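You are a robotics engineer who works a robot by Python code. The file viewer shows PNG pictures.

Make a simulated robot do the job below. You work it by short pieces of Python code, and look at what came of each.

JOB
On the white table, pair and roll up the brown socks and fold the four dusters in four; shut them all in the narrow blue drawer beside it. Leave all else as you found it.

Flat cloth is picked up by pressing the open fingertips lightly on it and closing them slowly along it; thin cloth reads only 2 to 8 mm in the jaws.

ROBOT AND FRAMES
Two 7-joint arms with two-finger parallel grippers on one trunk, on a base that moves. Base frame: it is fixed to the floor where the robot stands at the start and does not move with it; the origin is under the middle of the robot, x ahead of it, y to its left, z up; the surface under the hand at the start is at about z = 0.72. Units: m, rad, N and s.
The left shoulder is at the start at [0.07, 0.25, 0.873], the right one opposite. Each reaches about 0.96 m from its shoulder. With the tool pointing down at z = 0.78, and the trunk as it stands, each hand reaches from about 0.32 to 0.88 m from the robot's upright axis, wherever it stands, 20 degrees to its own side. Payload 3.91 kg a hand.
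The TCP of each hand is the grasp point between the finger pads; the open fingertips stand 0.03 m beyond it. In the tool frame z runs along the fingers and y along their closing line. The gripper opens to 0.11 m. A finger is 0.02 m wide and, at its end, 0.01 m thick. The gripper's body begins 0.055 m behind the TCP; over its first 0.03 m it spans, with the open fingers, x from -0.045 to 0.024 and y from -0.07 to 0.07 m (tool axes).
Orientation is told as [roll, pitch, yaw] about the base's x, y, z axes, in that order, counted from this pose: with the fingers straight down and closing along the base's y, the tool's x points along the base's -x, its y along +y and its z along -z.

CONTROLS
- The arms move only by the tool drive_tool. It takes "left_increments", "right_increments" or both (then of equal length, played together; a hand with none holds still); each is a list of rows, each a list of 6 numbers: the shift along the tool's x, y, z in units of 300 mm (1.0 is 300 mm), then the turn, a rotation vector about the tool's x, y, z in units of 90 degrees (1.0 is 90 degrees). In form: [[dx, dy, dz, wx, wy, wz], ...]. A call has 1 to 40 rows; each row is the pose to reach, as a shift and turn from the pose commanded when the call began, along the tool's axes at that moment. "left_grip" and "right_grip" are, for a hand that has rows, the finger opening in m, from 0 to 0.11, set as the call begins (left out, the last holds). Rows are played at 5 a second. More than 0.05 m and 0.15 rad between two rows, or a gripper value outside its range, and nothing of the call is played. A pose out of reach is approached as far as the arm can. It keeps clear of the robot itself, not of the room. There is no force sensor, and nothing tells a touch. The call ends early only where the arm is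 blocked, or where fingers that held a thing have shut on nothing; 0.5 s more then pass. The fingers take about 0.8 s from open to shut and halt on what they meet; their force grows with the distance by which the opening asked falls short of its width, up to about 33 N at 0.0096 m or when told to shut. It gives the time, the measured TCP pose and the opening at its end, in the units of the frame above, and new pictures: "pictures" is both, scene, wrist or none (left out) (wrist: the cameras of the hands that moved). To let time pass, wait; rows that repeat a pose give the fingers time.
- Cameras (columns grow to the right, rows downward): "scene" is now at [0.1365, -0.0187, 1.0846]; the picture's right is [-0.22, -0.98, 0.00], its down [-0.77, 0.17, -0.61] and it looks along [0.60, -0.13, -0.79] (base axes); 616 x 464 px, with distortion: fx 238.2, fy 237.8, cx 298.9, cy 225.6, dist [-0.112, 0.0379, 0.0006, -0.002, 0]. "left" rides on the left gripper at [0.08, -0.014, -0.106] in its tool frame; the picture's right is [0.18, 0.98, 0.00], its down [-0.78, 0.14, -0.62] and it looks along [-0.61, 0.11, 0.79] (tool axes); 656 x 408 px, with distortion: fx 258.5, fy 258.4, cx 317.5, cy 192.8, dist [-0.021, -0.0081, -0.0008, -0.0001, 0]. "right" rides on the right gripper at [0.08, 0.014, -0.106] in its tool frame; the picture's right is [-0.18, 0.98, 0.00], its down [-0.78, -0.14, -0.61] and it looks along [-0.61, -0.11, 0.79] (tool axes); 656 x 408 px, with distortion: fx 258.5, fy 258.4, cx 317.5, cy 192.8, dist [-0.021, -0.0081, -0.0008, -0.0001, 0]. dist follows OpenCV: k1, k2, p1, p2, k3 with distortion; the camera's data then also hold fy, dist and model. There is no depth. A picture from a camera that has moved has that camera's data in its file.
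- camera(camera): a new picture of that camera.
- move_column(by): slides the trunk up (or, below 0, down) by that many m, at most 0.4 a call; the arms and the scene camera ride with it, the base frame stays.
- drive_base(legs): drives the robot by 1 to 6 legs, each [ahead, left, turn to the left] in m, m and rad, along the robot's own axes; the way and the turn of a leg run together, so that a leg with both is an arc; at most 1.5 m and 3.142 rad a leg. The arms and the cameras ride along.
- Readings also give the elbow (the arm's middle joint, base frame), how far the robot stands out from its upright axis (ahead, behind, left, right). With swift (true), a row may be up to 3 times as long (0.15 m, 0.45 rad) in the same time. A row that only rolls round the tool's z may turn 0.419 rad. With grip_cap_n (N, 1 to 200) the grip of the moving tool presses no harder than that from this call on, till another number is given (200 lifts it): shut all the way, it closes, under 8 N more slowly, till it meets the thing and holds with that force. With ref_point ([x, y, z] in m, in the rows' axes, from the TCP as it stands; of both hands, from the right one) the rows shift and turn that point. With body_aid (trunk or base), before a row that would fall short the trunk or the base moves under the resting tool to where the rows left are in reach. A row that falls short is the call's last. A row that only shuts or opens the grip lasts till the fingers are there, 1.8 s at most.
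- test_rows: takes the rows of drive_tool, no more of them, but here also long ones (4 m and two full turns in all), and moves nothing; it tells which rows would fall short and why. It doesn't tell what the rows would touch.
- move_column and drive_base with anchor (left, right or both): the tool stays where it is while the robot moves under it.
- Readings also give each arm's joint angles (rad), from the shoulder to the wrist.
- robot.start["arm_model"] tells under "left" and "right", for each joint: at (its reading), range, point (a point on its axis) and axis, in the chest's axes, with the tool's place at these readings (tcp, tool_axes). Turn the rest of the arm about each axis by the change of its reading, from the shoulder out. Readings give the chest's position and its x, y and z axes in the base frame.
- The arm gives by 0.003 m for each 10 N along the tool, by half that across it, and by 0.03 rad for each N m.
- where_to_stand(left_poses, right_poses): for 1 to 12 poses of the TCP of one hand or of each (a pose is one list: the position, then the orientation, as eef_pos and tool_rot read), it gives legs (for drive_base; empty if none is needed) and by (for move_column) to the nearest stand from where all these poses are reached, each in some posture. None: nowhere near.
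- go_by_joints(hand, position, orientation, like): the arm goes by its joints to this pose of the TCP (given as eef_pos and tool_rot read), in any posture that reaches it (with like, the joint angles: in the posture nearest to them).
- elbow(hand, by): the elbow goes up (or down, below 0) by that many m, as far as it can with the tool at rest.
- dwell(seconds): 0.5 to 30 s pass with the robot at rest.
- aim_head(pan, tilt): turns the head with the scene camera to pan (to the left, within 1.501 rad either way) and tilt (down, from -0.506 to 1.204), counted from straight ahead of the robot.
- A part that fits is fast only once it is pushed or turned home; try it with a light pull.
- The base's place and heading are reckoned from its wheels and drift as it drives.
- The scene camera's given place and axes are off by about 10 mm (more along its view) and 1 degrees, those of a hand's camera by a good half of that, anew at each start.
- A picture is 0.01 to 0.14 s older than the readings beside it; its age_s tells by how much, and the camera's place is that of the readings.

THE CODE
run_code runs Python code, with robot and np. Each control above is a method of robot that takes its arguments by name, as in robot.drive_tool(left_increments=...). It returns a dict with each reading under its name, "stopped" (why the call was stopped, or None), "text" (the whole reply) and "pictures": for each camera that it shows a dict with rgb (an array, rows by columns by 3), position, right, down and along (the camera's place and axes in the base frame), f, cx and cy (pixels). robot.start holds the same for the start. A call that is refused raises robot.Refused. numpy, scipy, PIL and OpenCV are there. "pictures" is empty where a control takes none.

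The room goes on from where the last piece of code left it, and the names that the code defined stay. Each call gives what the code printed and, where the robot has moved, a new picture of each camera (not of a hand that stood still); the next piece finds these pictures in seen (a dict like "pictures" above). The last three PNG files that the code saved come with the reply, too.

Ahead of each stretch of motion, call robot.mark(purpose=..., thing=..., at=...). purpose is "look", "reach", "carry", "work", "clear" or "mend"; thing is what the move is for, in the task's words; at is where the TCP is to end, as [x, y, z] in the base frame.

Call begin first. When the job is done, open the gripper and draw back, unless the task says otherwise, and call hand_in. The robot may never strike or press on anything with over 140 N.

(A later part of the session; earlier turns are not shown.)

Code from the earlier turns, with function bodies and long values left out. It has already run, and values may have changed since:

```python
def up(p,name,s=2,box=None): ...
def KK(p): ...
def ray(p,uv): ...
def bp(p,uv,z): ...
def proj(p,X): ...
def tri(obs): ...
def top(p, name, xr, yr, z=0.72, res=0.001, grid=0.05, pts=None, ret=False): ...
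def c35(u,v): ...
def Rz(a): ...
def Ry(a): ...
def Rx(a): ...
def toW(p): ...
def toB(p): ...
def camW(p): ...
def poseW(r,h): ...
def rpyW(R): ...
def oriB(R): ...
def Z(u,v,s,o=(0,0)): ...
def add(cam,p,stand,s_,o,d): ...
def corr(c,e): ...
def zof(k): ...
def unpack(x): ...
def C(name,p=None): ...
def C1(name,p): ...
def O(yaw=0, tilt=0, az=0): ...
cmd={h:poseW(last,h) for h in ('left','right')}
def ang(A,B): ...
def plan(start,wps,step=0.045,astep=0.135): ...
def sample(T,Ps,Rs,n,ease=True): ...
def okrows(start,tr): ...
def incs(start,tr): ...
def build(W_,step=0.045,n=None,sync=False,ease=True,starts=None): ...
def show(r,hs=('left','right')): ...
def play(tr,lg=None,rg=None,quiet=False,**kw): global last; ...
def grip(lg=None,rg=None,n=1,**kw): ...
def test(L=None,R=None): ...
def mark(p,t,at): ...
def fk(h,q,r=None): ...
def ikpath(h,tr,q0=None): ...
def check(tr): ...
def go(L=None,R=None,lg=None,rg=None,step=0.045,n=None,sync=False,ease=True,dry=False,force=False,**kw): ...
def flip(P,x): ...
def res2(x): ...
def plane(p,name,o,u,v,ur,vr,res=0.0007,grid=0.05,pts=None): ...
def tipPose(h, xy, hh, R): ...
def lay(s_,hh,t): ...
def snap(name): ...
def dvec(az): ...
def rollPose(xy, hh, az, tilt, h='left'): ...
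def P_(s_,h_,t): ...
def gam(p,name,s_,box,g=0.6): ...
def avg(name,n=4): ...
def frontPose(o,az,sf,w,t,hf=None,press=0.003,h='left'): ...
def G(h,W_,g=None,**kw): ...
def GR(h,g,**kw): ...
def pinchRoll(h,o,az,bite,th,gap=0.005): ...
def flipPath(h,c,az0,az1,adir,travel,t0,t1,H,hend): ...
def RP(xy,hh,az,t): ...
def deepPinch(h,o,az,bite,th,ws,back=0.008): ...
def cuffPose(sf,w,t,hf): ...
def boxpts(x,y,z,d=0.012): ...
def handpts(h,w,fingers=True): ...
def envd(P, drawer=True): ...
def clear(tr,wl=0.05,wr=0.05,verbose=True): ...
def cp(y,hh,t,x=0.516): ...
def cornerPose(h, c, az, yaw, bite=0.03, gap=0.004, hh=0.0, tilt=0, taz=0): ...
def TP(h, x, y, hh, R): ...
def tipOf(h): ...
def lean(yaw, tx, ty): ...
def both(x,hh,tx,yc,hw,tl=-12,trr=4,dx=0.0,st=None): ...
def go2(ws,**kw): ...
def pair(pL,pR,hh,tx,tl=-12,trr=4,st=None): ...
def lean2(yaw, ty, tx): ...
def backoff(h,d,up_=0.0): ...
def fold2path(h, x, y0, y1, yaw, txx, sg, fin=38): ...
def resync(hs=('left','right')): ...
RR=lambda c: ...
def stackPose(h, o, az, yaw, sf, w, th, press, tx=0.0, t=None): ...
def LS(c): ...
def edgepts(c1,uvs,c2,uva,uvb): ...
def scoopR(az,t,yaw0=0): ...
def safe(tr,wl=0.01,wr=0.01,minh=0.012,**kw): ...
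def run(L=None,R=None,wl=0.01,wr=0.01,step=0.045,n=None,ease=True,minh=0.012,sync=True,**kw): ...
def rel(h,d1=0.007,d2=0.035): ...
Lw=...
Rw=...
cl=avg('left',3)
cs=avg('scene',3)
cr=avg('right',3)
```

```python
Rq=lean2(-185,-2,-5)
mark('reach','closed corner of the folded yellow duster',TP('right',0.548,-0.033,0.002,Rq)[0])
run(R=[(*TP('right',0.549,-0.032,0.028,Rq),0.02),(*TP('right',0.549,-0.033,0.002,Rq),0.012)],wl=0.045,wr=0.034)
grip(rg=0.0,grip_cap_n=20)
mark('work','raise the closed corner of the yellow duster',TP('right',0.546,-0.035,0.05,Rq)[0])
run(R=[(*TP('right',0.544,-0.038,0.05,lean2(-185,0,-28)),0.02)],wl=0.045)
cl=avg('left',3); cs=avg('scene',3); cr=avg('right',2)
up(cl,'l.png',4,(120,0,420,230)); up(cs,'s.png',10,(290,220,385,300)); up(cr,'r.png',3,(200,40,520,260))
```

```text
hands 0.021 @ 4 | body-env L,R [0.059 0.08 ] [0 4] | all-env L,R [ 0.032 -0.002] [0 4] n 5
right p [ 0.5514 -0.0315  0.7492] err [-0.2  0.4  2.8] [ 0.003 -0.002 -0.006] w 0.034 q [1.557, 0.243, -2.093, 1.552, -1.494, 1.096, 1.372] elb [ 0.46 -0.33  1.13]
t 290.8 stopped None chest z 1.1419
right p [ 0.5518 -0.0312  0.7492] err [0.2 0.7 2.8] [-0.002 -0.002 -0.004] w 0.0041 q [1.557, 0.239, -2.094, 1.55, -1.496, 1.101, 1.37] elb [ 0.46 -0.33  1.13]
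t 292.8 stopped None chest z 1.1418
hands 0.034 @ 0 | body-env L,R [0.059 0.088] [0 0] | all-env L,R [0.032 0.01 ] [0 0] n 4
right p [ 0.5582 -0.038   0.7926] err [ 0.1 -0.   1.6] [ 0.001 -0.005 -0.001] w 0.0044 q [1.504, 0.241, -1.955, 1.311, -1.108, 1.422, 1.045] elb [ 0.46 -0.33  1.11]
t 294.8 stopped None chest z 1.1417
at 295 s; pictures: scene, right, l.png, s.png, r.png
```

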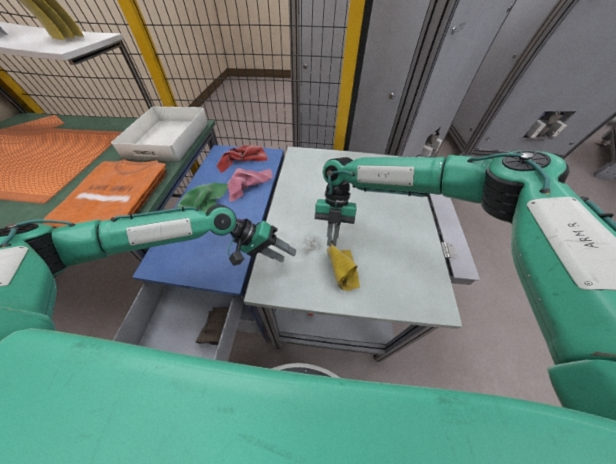

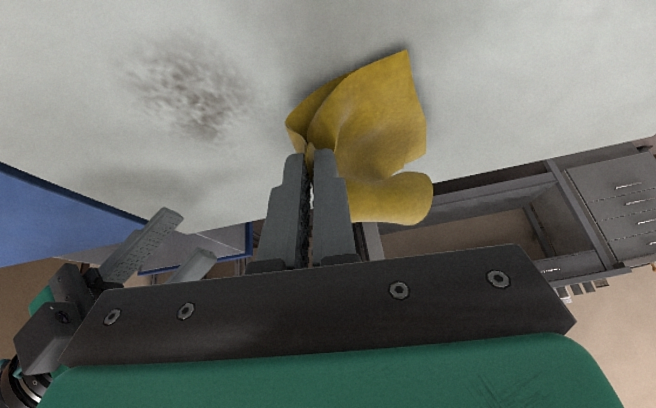

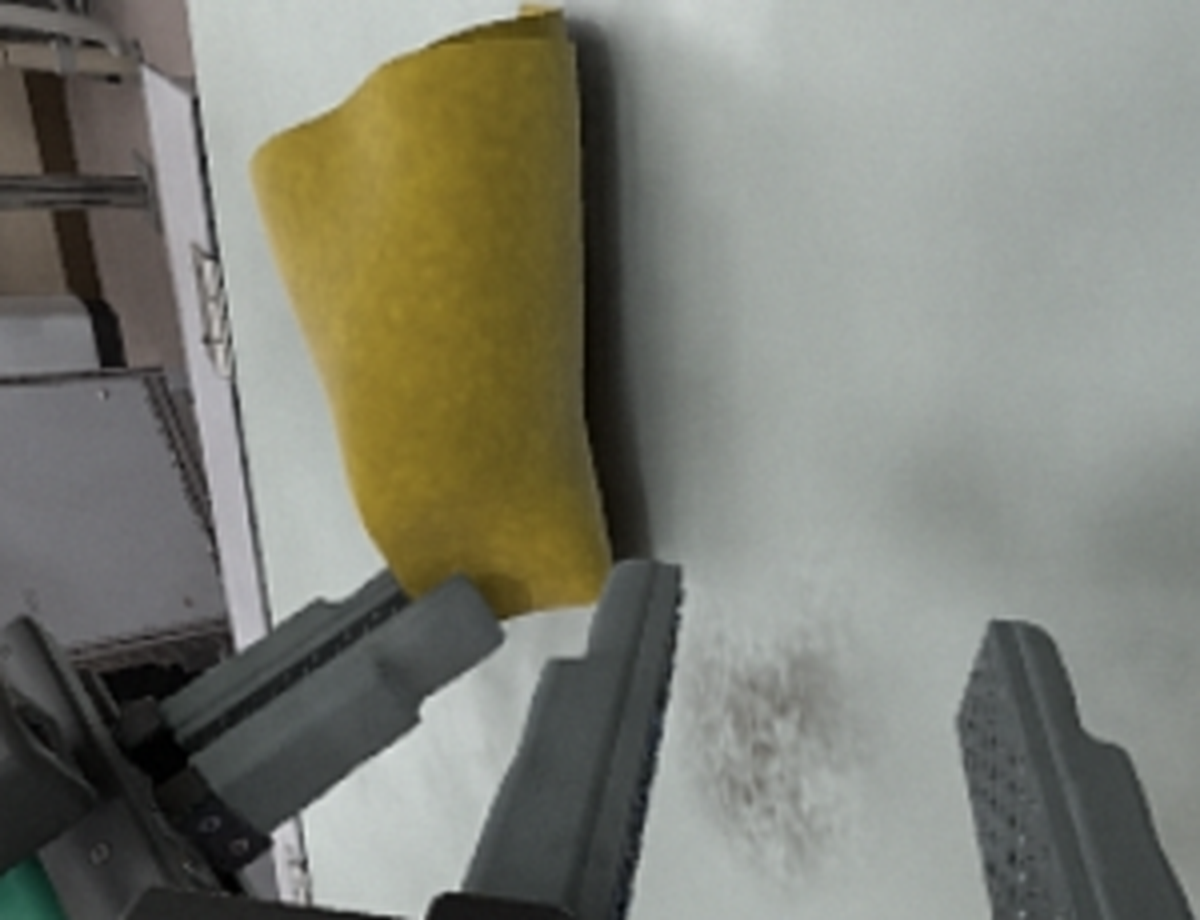

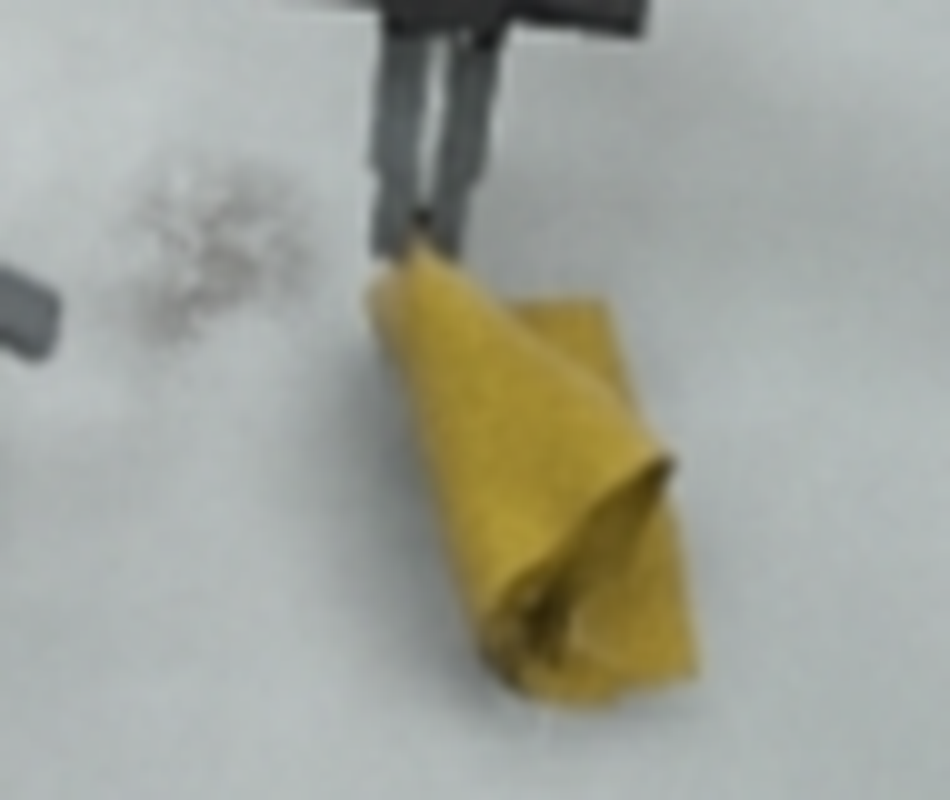

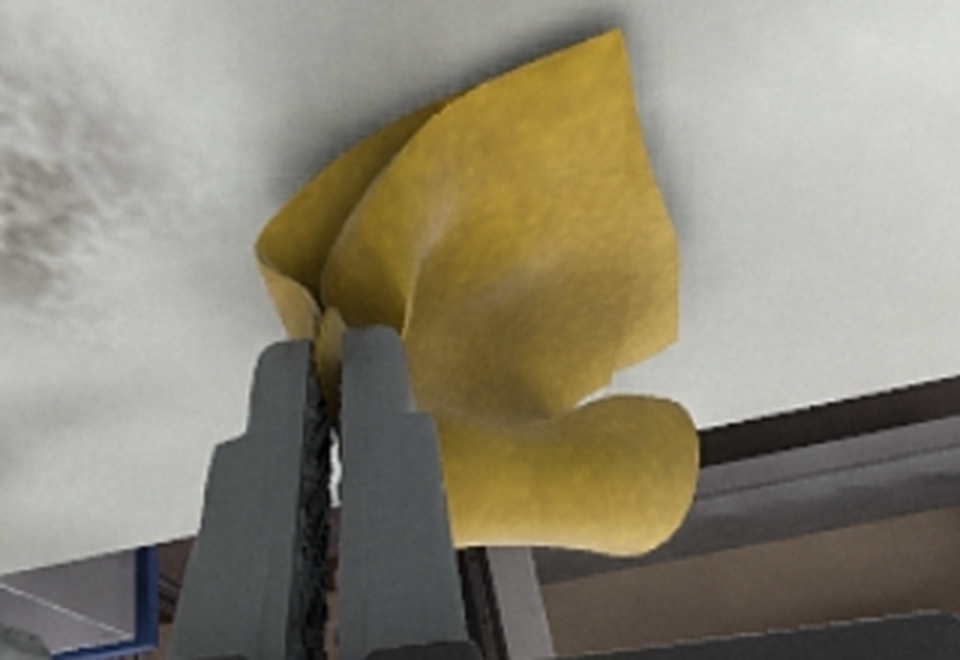

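```python
lo=(120,0); so=(290,220)
N,e=tri([(LS(cl),Z(252,160,4,lo)),(cs,Z(672,460,10,so))]); print('near end',N,e)
print(tri([(LS(cl),Z(252,160,4,lo)),(cs,Z(672,460,10,so)),(cr,Z(690,470,3,(200,40)))]))
print('low corner',tri([(LS(cl),Z(572,42,4,lo)),(cs,Z(480,630,10,so))]))
print(edgepts(LS(cl),[Z(u,v,4,lo) for u,v in ((252,160),(290,280),(330,390),(360,510),(400,590))],cs,Z(665,455,10,so),Z(425,245,10,so)))
cs=avg('scene',8); up(cs,'s.png',14,(315,235,375,300)); cr=avg('right',4); up(cr,'r.png',5,(270,40,450,240))
```

```text
near end [ 0.4675 -0.1081  0.7838] [array([-1.5,  3.5]), array([-0.1,  1.2])]
(array([ 0.4711, -0.1116,  0.7765]), [array([5.7, 7.1]), array([0.7, 1.5]), array([2. , 7.5])])
low corner (array([ 0.4345, -0.0619,  0.7305]), [array([-3.5,  6.1]), array([-0.5,  1.9])])
[array([ 0.4663, -0.1172,  0.7794]), array([ 0.4867, -0.0935,  0.7809]), array([ 0.5053, -0.0729,  0.7809]), array([ 0.524 , -0.0489,  0.7847]), array([ 0.5384, -0.0355,  0.7818])]
at 295 s; pictures: s.png, r.png
```

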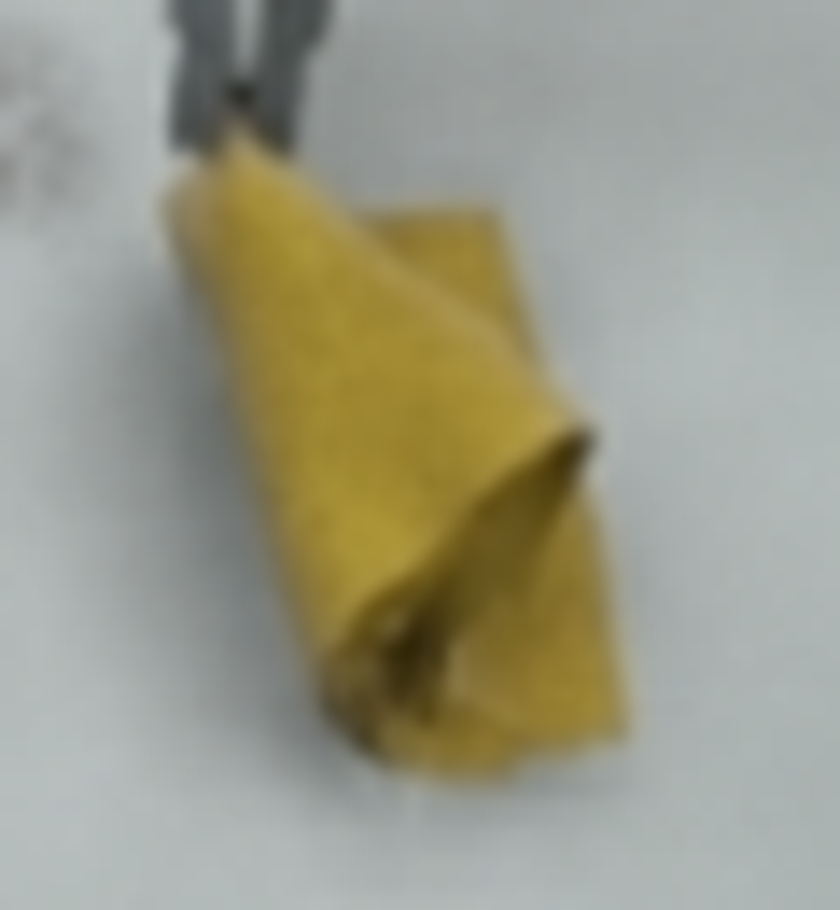

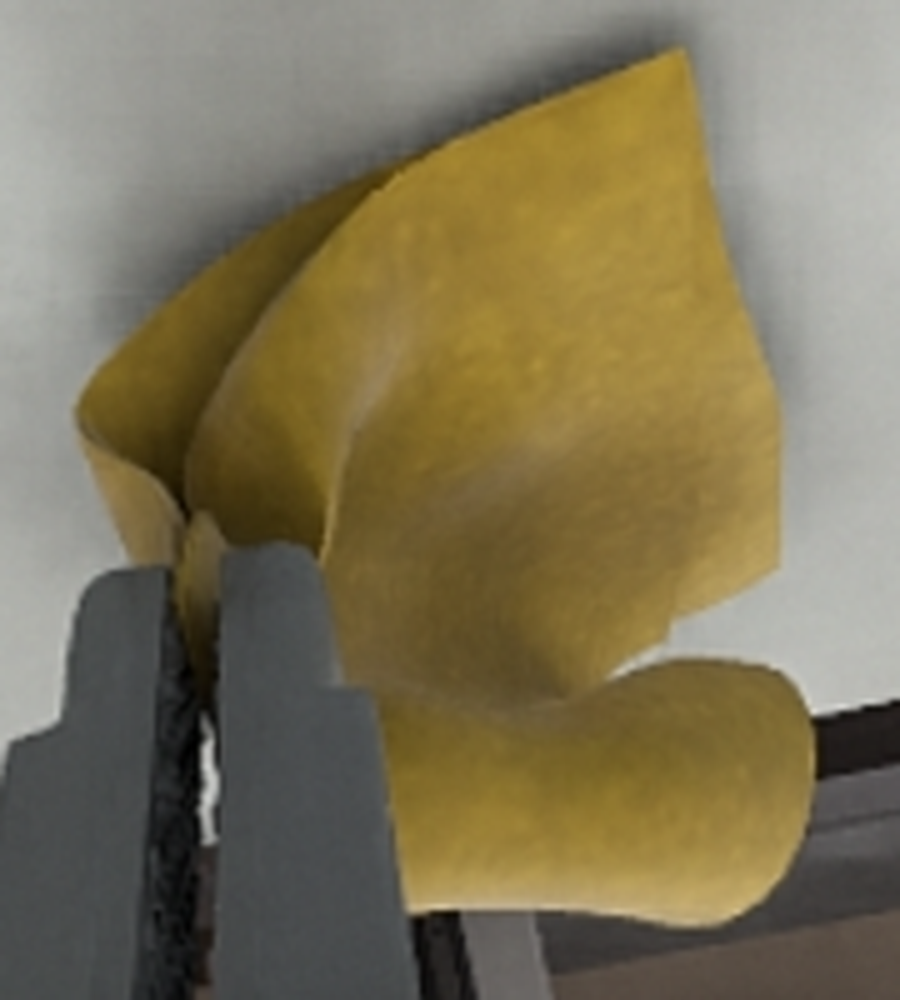

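```python
mark('mend','yellow duster: uncurl the spine',TP('right',0.549,-0.03,0.02,Rq)[0])
run(R=[(*TP('right',0.549,-0.030,0.042,lean2(-181,-8,-10)),0.015),(*TP('right',0.551,-0.026,0.028,lean2(-178,-16,0)),0.015)],wl=0.045)
cl=avg('left',2); cs=avg('scene',3); cr=avg('right',2)
up(cl,'l.png',4,(120,0,420,230)); up(cs,'s.png',10,(290,220,385,300)); up(cr,'r.png',3,(200,0,520,260))
```

```text
hands 0.002 @ 5 | body-env L,R [0.059 0.089] [0 5] | all-env L,R [0.032 0.022] [0 5] n 6
[[0.064 0.054 0.044 0.027 0.009 0.002]
 [0.059 0.059 0.059 0.059 0.059 0.059]
 [0.11  0.111 0.11  0.105 0.093 0.089]]
Traceback (most recent call last):
  File "code121", line 2, in <module>
    run(R=[(*TP('right',0.549,-0.030,0.042,lean2(-181,-8,-10)),0.015),(*TP('right',0.551,-0.026,0.028,lean2(-178,-16,0)),0.015)],wl=0.045)
    ~~~^^^^^^^^^^^^^^^^^^^^^^^^^^^^^^^^^^^^^^^^^^^^^^^^^^^^^^^^^^^^^^^^^^^^^^^^^^^^^^^^^^^^^^^^^^^^^^^^^^^^^^^^^^^^^^^^^^^^^^^^^^^^^^^^^^^
  File "code116", line 9, in run
    return safe(build(W_,step,n,sync and len(W_)==2 and len(L)==len(R),ease),wl,wr,minh,**kw)
  File "code116", line 5, in safe
    if res[:,0].min()<min(minh,res[0,0]-0.002) or res[:,1:3].min()<0.006: print(np.round(res[:,:3].T,3)); raise RuntimeError('not played: clearance')
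                                                                                                          ^^^^^^^^^^^^^^^^^^^^^^^^^^^^^^^^^^^^^^^^^^^
RuntimeError: not played: clearance
at 295 s; pictures: scene
```

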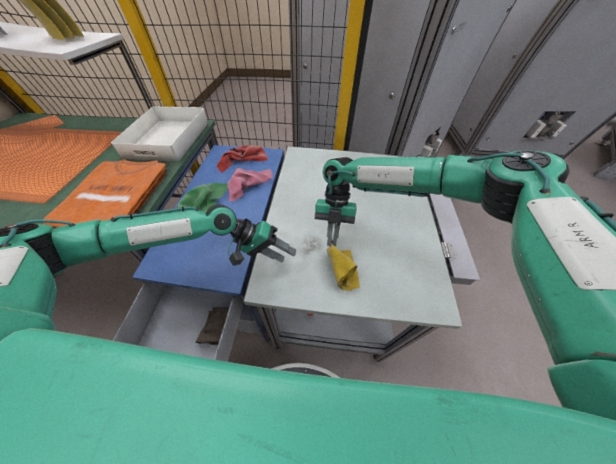

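```python
run(L=[TP('left',0.48,0.108,0.056,lean2(0,-40,2)),TP('left',0.47,0.125,0.06,lean2(0,-30,4))],R=[(*TP('right',0.549,-0.030,0.042,lean2(-181,-8,-10)),0.015),(*TP('right',0.551,-0.026,0.028,lean2(-178,-16,0)),0.015)],wl=0.045)
cl=avg('left',2); cs=avg('scene',3); cr=avg('right',2)
up(cl,'l.png',4,(20,0,320,230)); up(cs,'s.png',10,(290,220,385,300)); up(cr,'r.png',3,(200,0,520,260))
```

```text
hands 0.03 @ 5 | body-env L,R [0.062 0.089] [0 5] | all-env L,R [0.033 0.022] [0 5] n 6
left p [0.4681 0.1331 0.8098] err [-1.4 -0.9  0.4] [-0.002 -0.005  0.005] w 0.0448 q [1.157, 0.941, -1.573, 2.114, 1.323, -0.899, 1.166] elb [0.3  0.56 1.04]
right p [ 0.5506 -0.0173  0.7729] err [-0.4  0.4  1.6] [ 0.001 -0.007  0.   ] w 0.0044 q [1.641, 0.084, -2.164, 1.529, -1.52, 1.26, 1.386] elb [ 0.47 -0.27  1.16]
t 296.6 stopped None chest z 1.1427
at 297 s; pictures: scene, right, left, l.png, s.png, r.png
```

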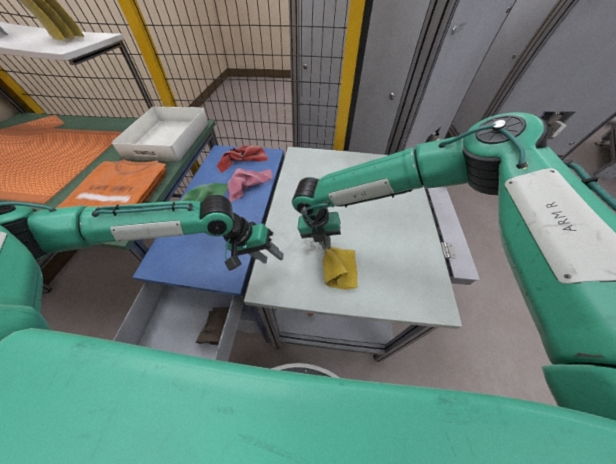

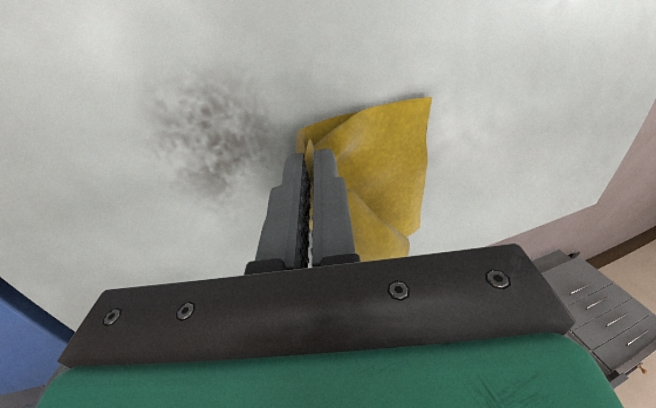

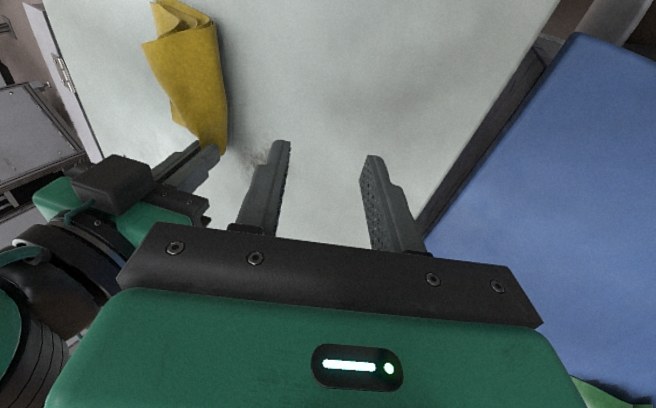

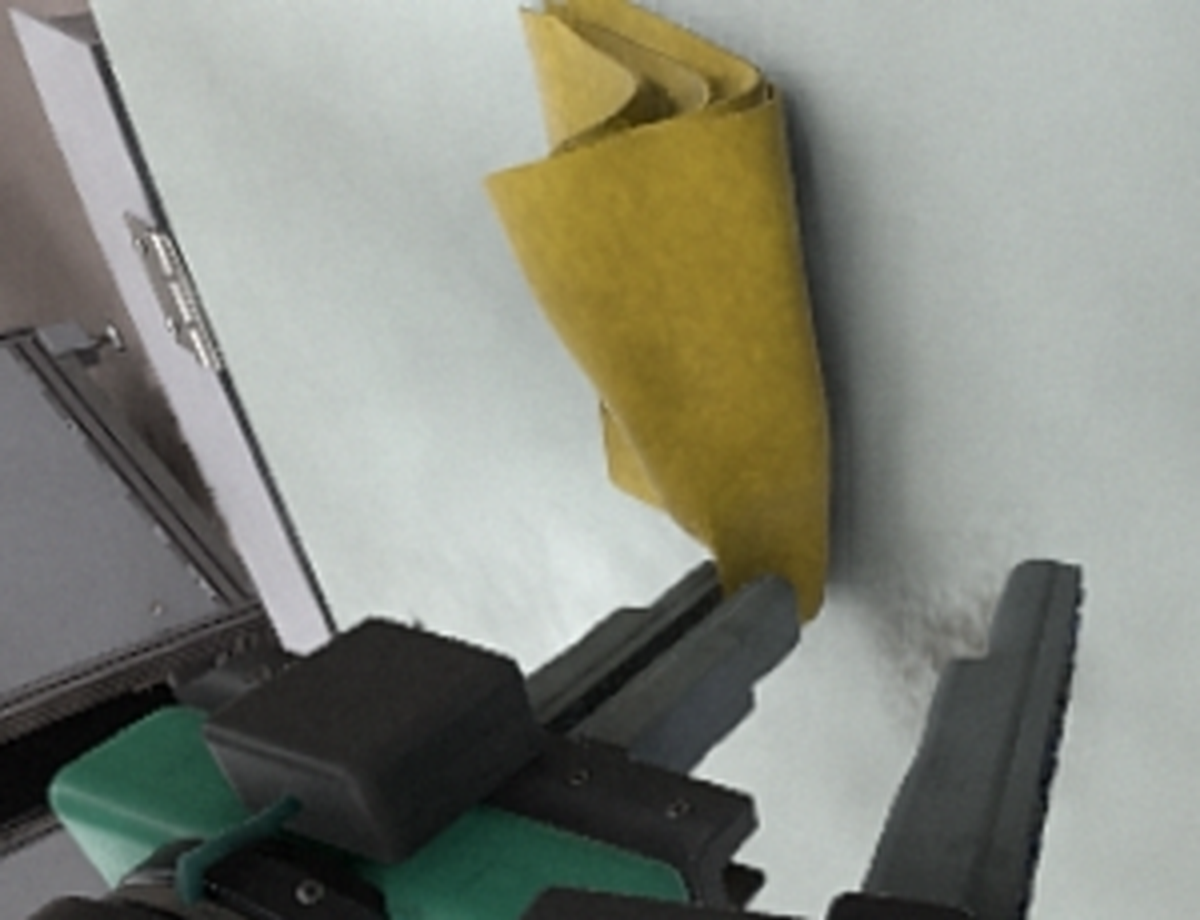

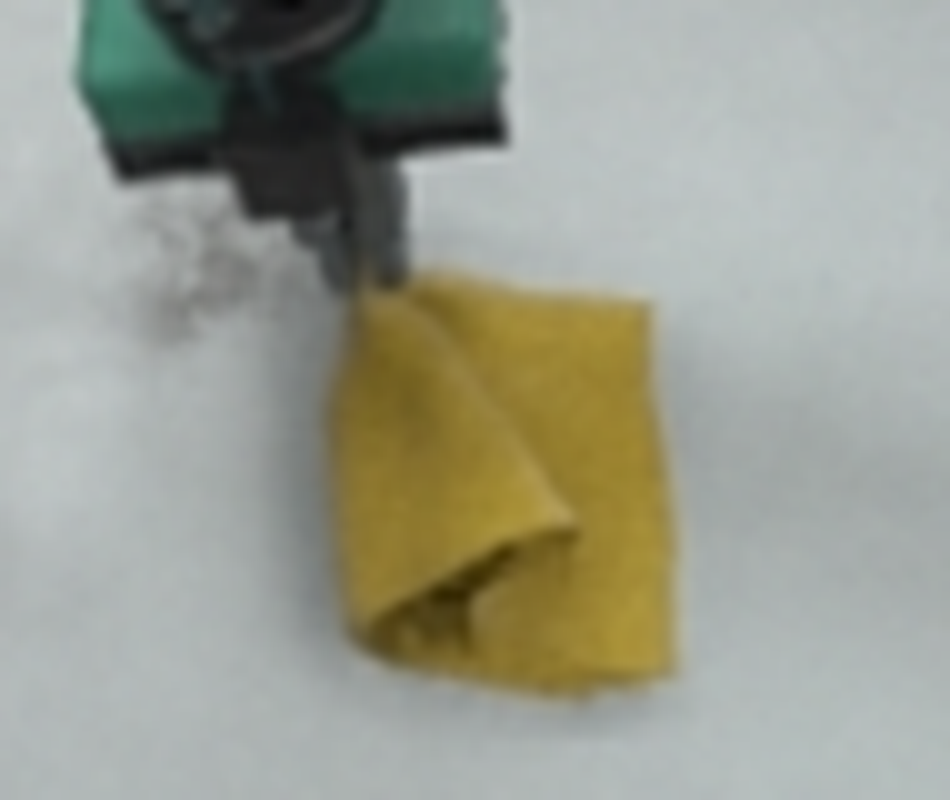

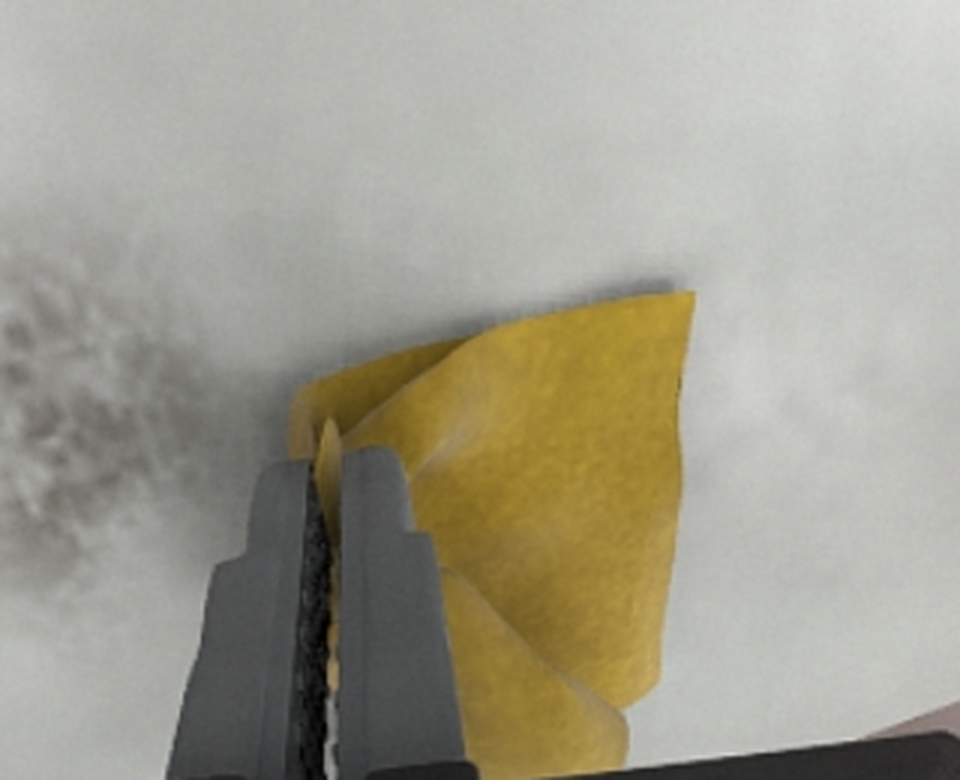

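```python
run(L=[TP('left',0.46,0.135,0.062,lean2(0,-28,7)),TP('left',0.452,0.142,0.064,lean2(0,-26,10))],R=[(*TP('right',0.552,-0.020,0.028,lean2(-198,-20,2)),0.015),(*TP('right',0.552,-0.012,0.018,lean2(-214,-25,3)),0.015)],wl=0.045)
cl=avg('left',2); cs=avg('scene',3); cr=avg('right',2)
up(cl,'l.png',4,(20,0,320,230)); up(cs,'s.png',10,(290,220,385,300))
```

```text
hands 0.023 @ 2 | body-env L,R [0.105 0.058] [0 5] | all-env L,R [0.05  0.009] [0 5] n 6
left p [0.4465 0.1481 0.8146] err [-1.9 -0.8  0.5] [ 0.003 -0.002  0.   ] w 0.0448 q [1.145, 0.993, -1.583, 2.236, 1.1, -0.949, 1.333] elb [0.29 0.57 1.04]
right p [0.5507 0.0006 0.7612] err [ 0.3 -0.   1.5] [ 0.004 -0.004  0.001] w 0.0044 q [1.623, -0.052, -2.217, 1.433, -1.531, 1.36, 2.053] elb [ 0.47 -0.21  1.15]
t 298.8 stopped None chest z 1.1427
at 299 s; pictures: scene, right, left, l.png, s.png
```

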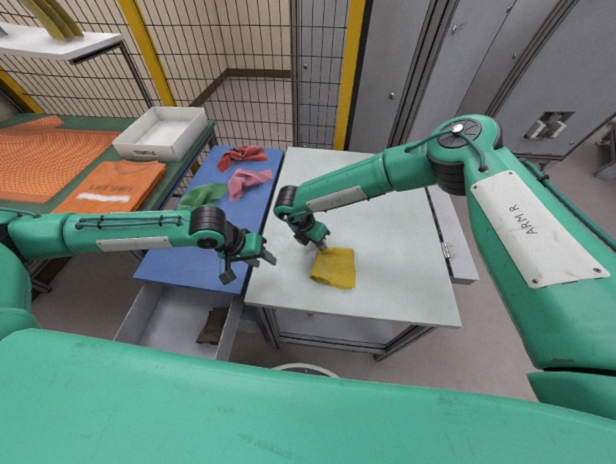

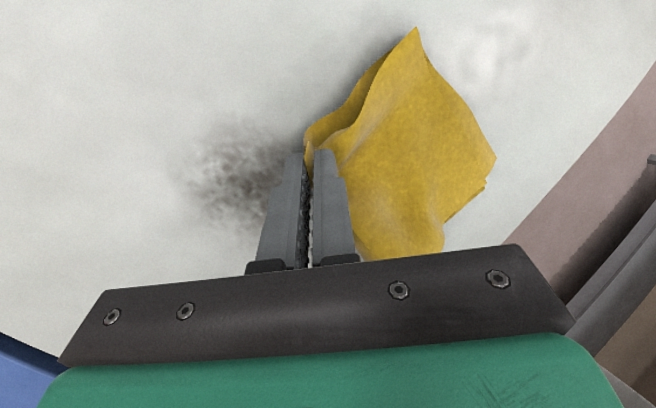

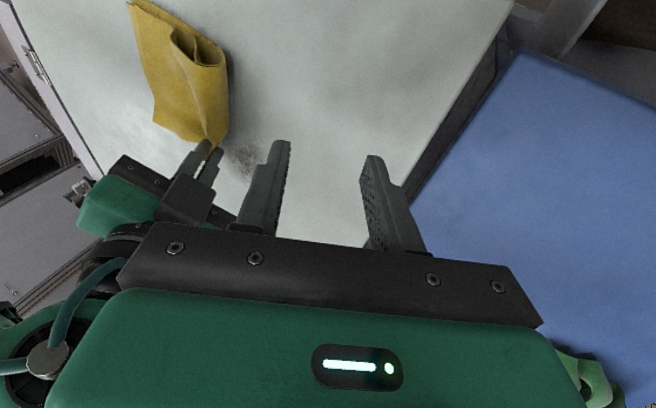

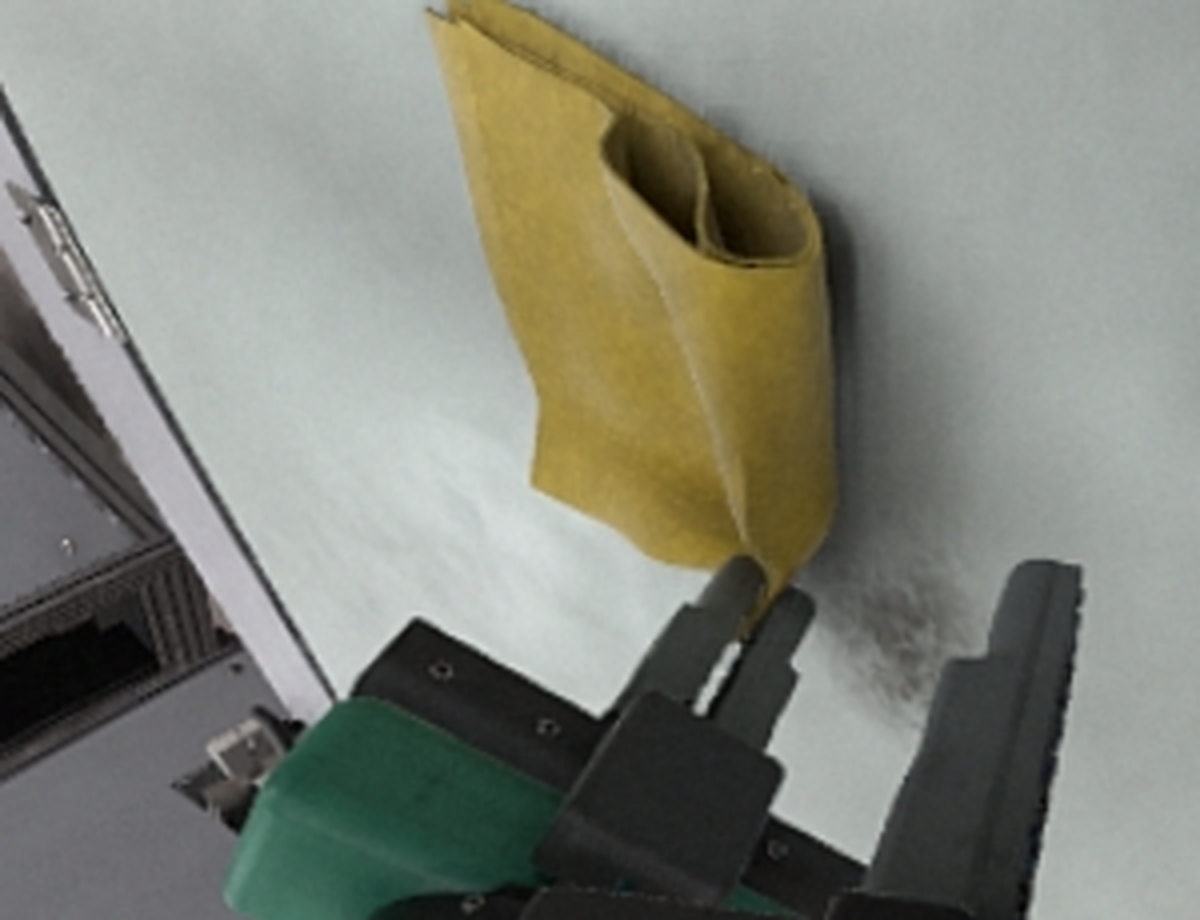

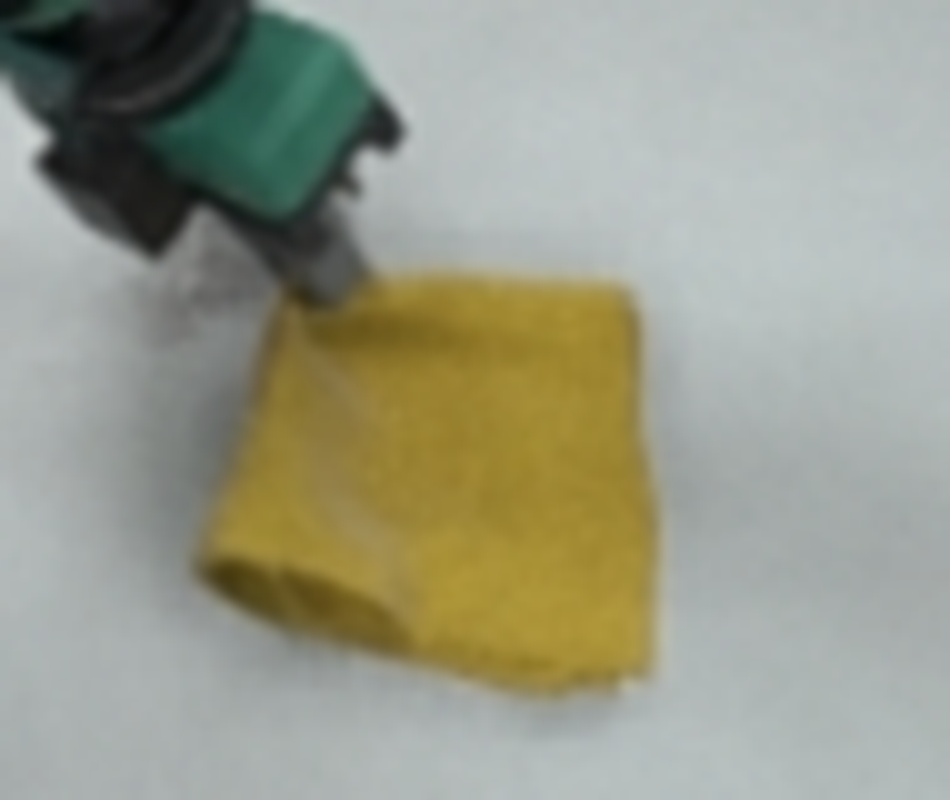

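```python
RW=(np.array([0.58,-0.27,0.95]),O(-90,55,90))
mark('clear','closed corner of the yellow duster',RW[0])
run(R=rel('right',0.006,0.035),rg=0.02,ease=False,quiet=True,wl=0.045,wr=0.02,minh=0.005)
Lw=[TP('left',0.456,0.135,0.066,lean2(0,-24,9)),TP('left',0.478,0.06,0.075,lean2(0,-13,4)),TP('left',0.492,-0.012,0.07,lean2(-4,-4,0))]
Rw=[TP('right',0.57,-0.07,0.12,lean2(-185,4,-4)),TP('right',0.58,-0.17,0.18,lean2(-135,30,0)),RW]
mark('reach','spine of the folded yellow duster',TP('left',0.492,-0.02,0.003,lean2(-4,-4,0))[0])
run(L=Lw,R=Rw,wl=0.045,wr=0.05,rg=0.05,lg=0.045)
cl=avg('left',3); cs=avg('scene',3); cr=avg('right',3)
up(cl,'l.png',4,(140,0,440,230)); up(cr,'r.png',2); top(LS(cl),'tl.png',(0.40,0.60),(-0.18,0.06),z=0.72,res=0.0003,grid=0.02)
```

```text
hands 0.027 @ 0 | body-env L,R [0.112 0.062] [0 0] | all-env L,R [0.055 0.01 ] [0 0] n 4
hands 0.036 @ 0 | body-env L,R [0.113 0.103] [0 0] | all-env L,R [0.055 0.044] [0 0] n 21
left p [ 0.4923 -0.0166  0.824 ] err [-1.3 -0.7  0.6] [-0.     0.002  0.004] w 0.0448 q [1.332, 0.344, -1.634, 1.827, 1.318, -1.421, 1.433] elb [0.44 0.36 1.05]
right p [ 0.5794 -0.2695  0.9522] err [-0.6  0.5  2.2] [ 0.    -0.004 -0.006] w 0.0503 q [1.337, 1.136, -1.468, 1.707, -0.771, 1.045, -1.302] elb [ 0.25 -0.61  1.1 ]
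t 305.5 stopped None chest z 1.1423
at 305 s; pictures: scene, right, left, l.png, r.png, tl.png
```

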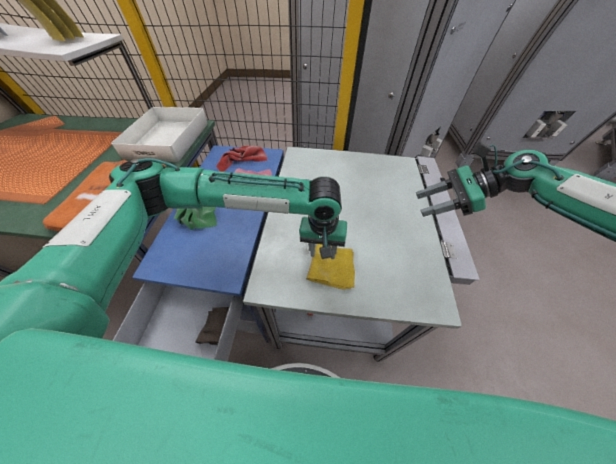

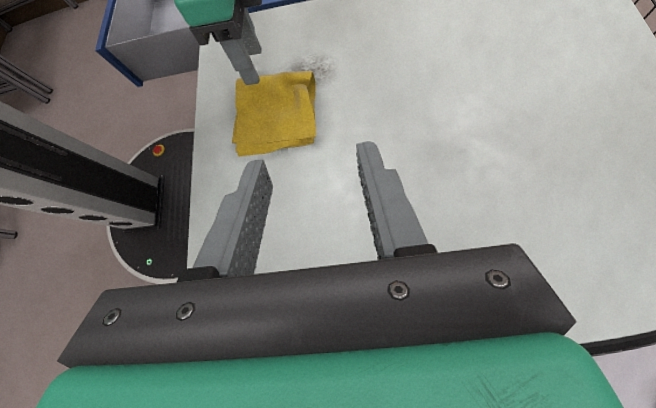

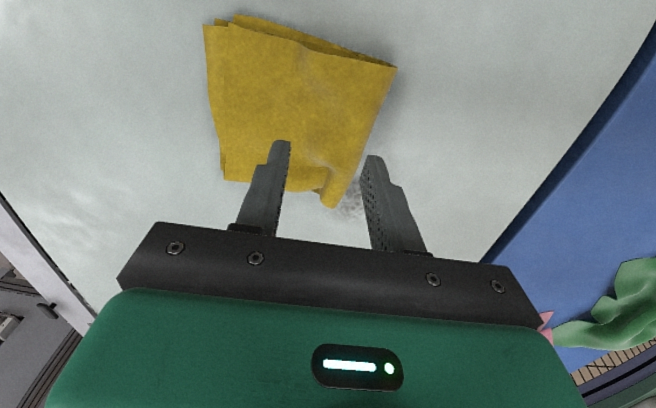

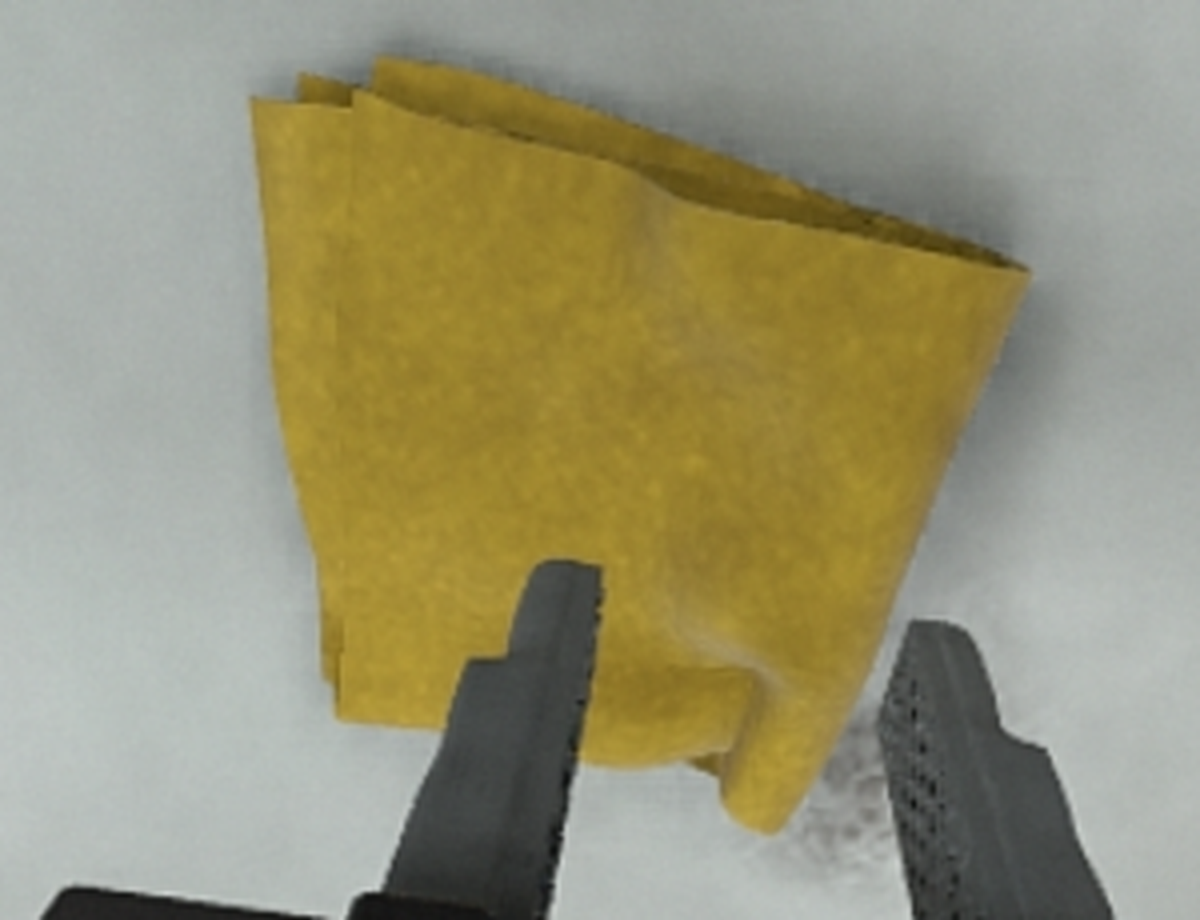

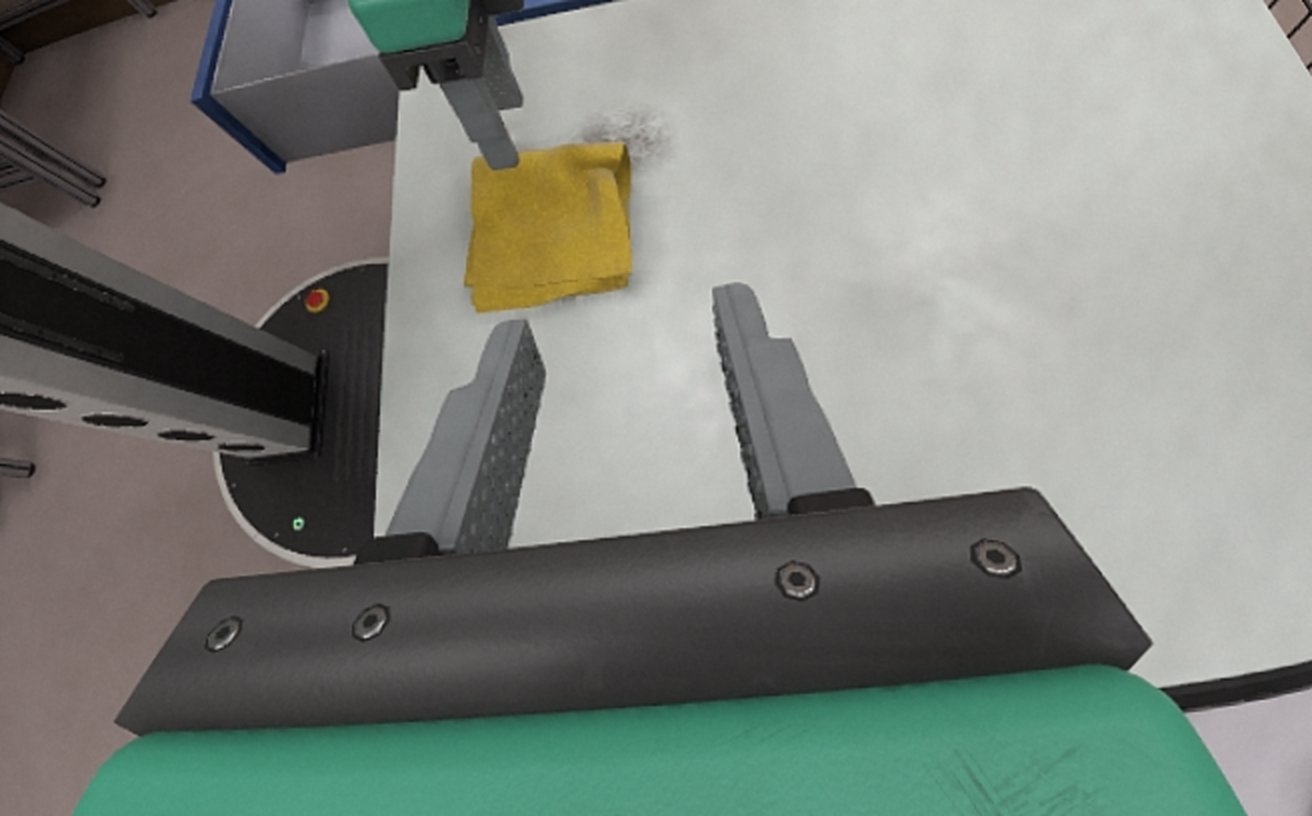

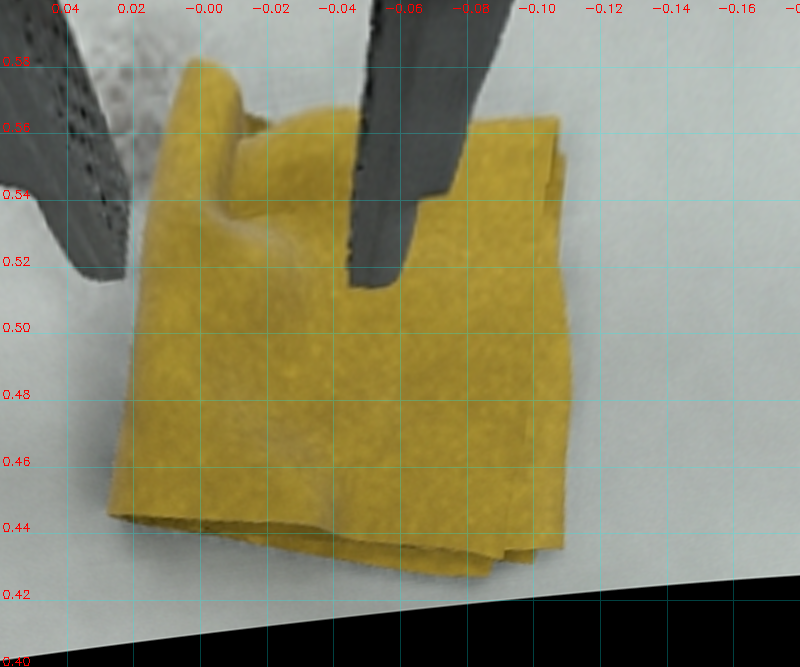

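```python
o_=np.array([0.502,0.017])
P0=stackPose('left',o_,262,-8,0.036,0.041,0,0.001,t=4.0)
run(L=[(P0[0]+[0,0,0.03],P0[1],0.03),(*P0,0.012)],lg=0.041,wl=0.041,wr=0.05)
ims=[snap('left')['rgb'][60:240,210:450]]
go(L=[stackPose('left',o_,262,-8,0.036,0.018,0,0.001,t=5.0)],lg=0.018,n=1,ease=False,grip_cap_n=20)
ims.append(snap('left')['rgb'][60:240,210:450])
grip(lg=0.0,grip_cap_n=20)
ims.append(snap('left')['rgb'][60:240,210:450]); up(np.hstack(ims),'h.png',2.5)
cr=avg('right',3); up(cr,'r.png',6,(200,30,360,170))
```

```text
hands 0.165 @ 0 | body-env L,R [0.088 0.229] [4 0] | all-env L,R [0.006 0.209] [4 0] n 5
left p [ 0.4999 -0.0028  0.7549] err [-1.8 -0.5  0.5] [ 0.002 -0.002  0.002] w 0.0411 q [1.248, 0.354, -1.703, 1.745, 1.239, -1.325, 1.302] elb [0.43 0.37 1.02]
t 306.9 stopped None chest z 1.1428
left p [ 0.4983 -0.0138  0.7551] err [-1.9 -0.6  1.2] [ 0.005 -0.004  0.002] w 0.0185 q [1.241, 0.335, -1.696, 1.735, 1.236, -1.318, 1.307] elb [0.43 0.36 1.02]
t 307.9 stopped None chest z 1.1428
left p [ 0.498  -0.0139  0.7553] err [-2.2 -0.7  1.4] [ 0.002 -0.     0.002] w 0.0044 q [1.239, 0.337, -1.693, 1.737, 1.239, -1.316, 1.306] elb [0.43 0.36 1.02]
t 309.5 stopped None chest z 1.1428
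at 310 s; pictures: scene, left, h.png, r.png
```

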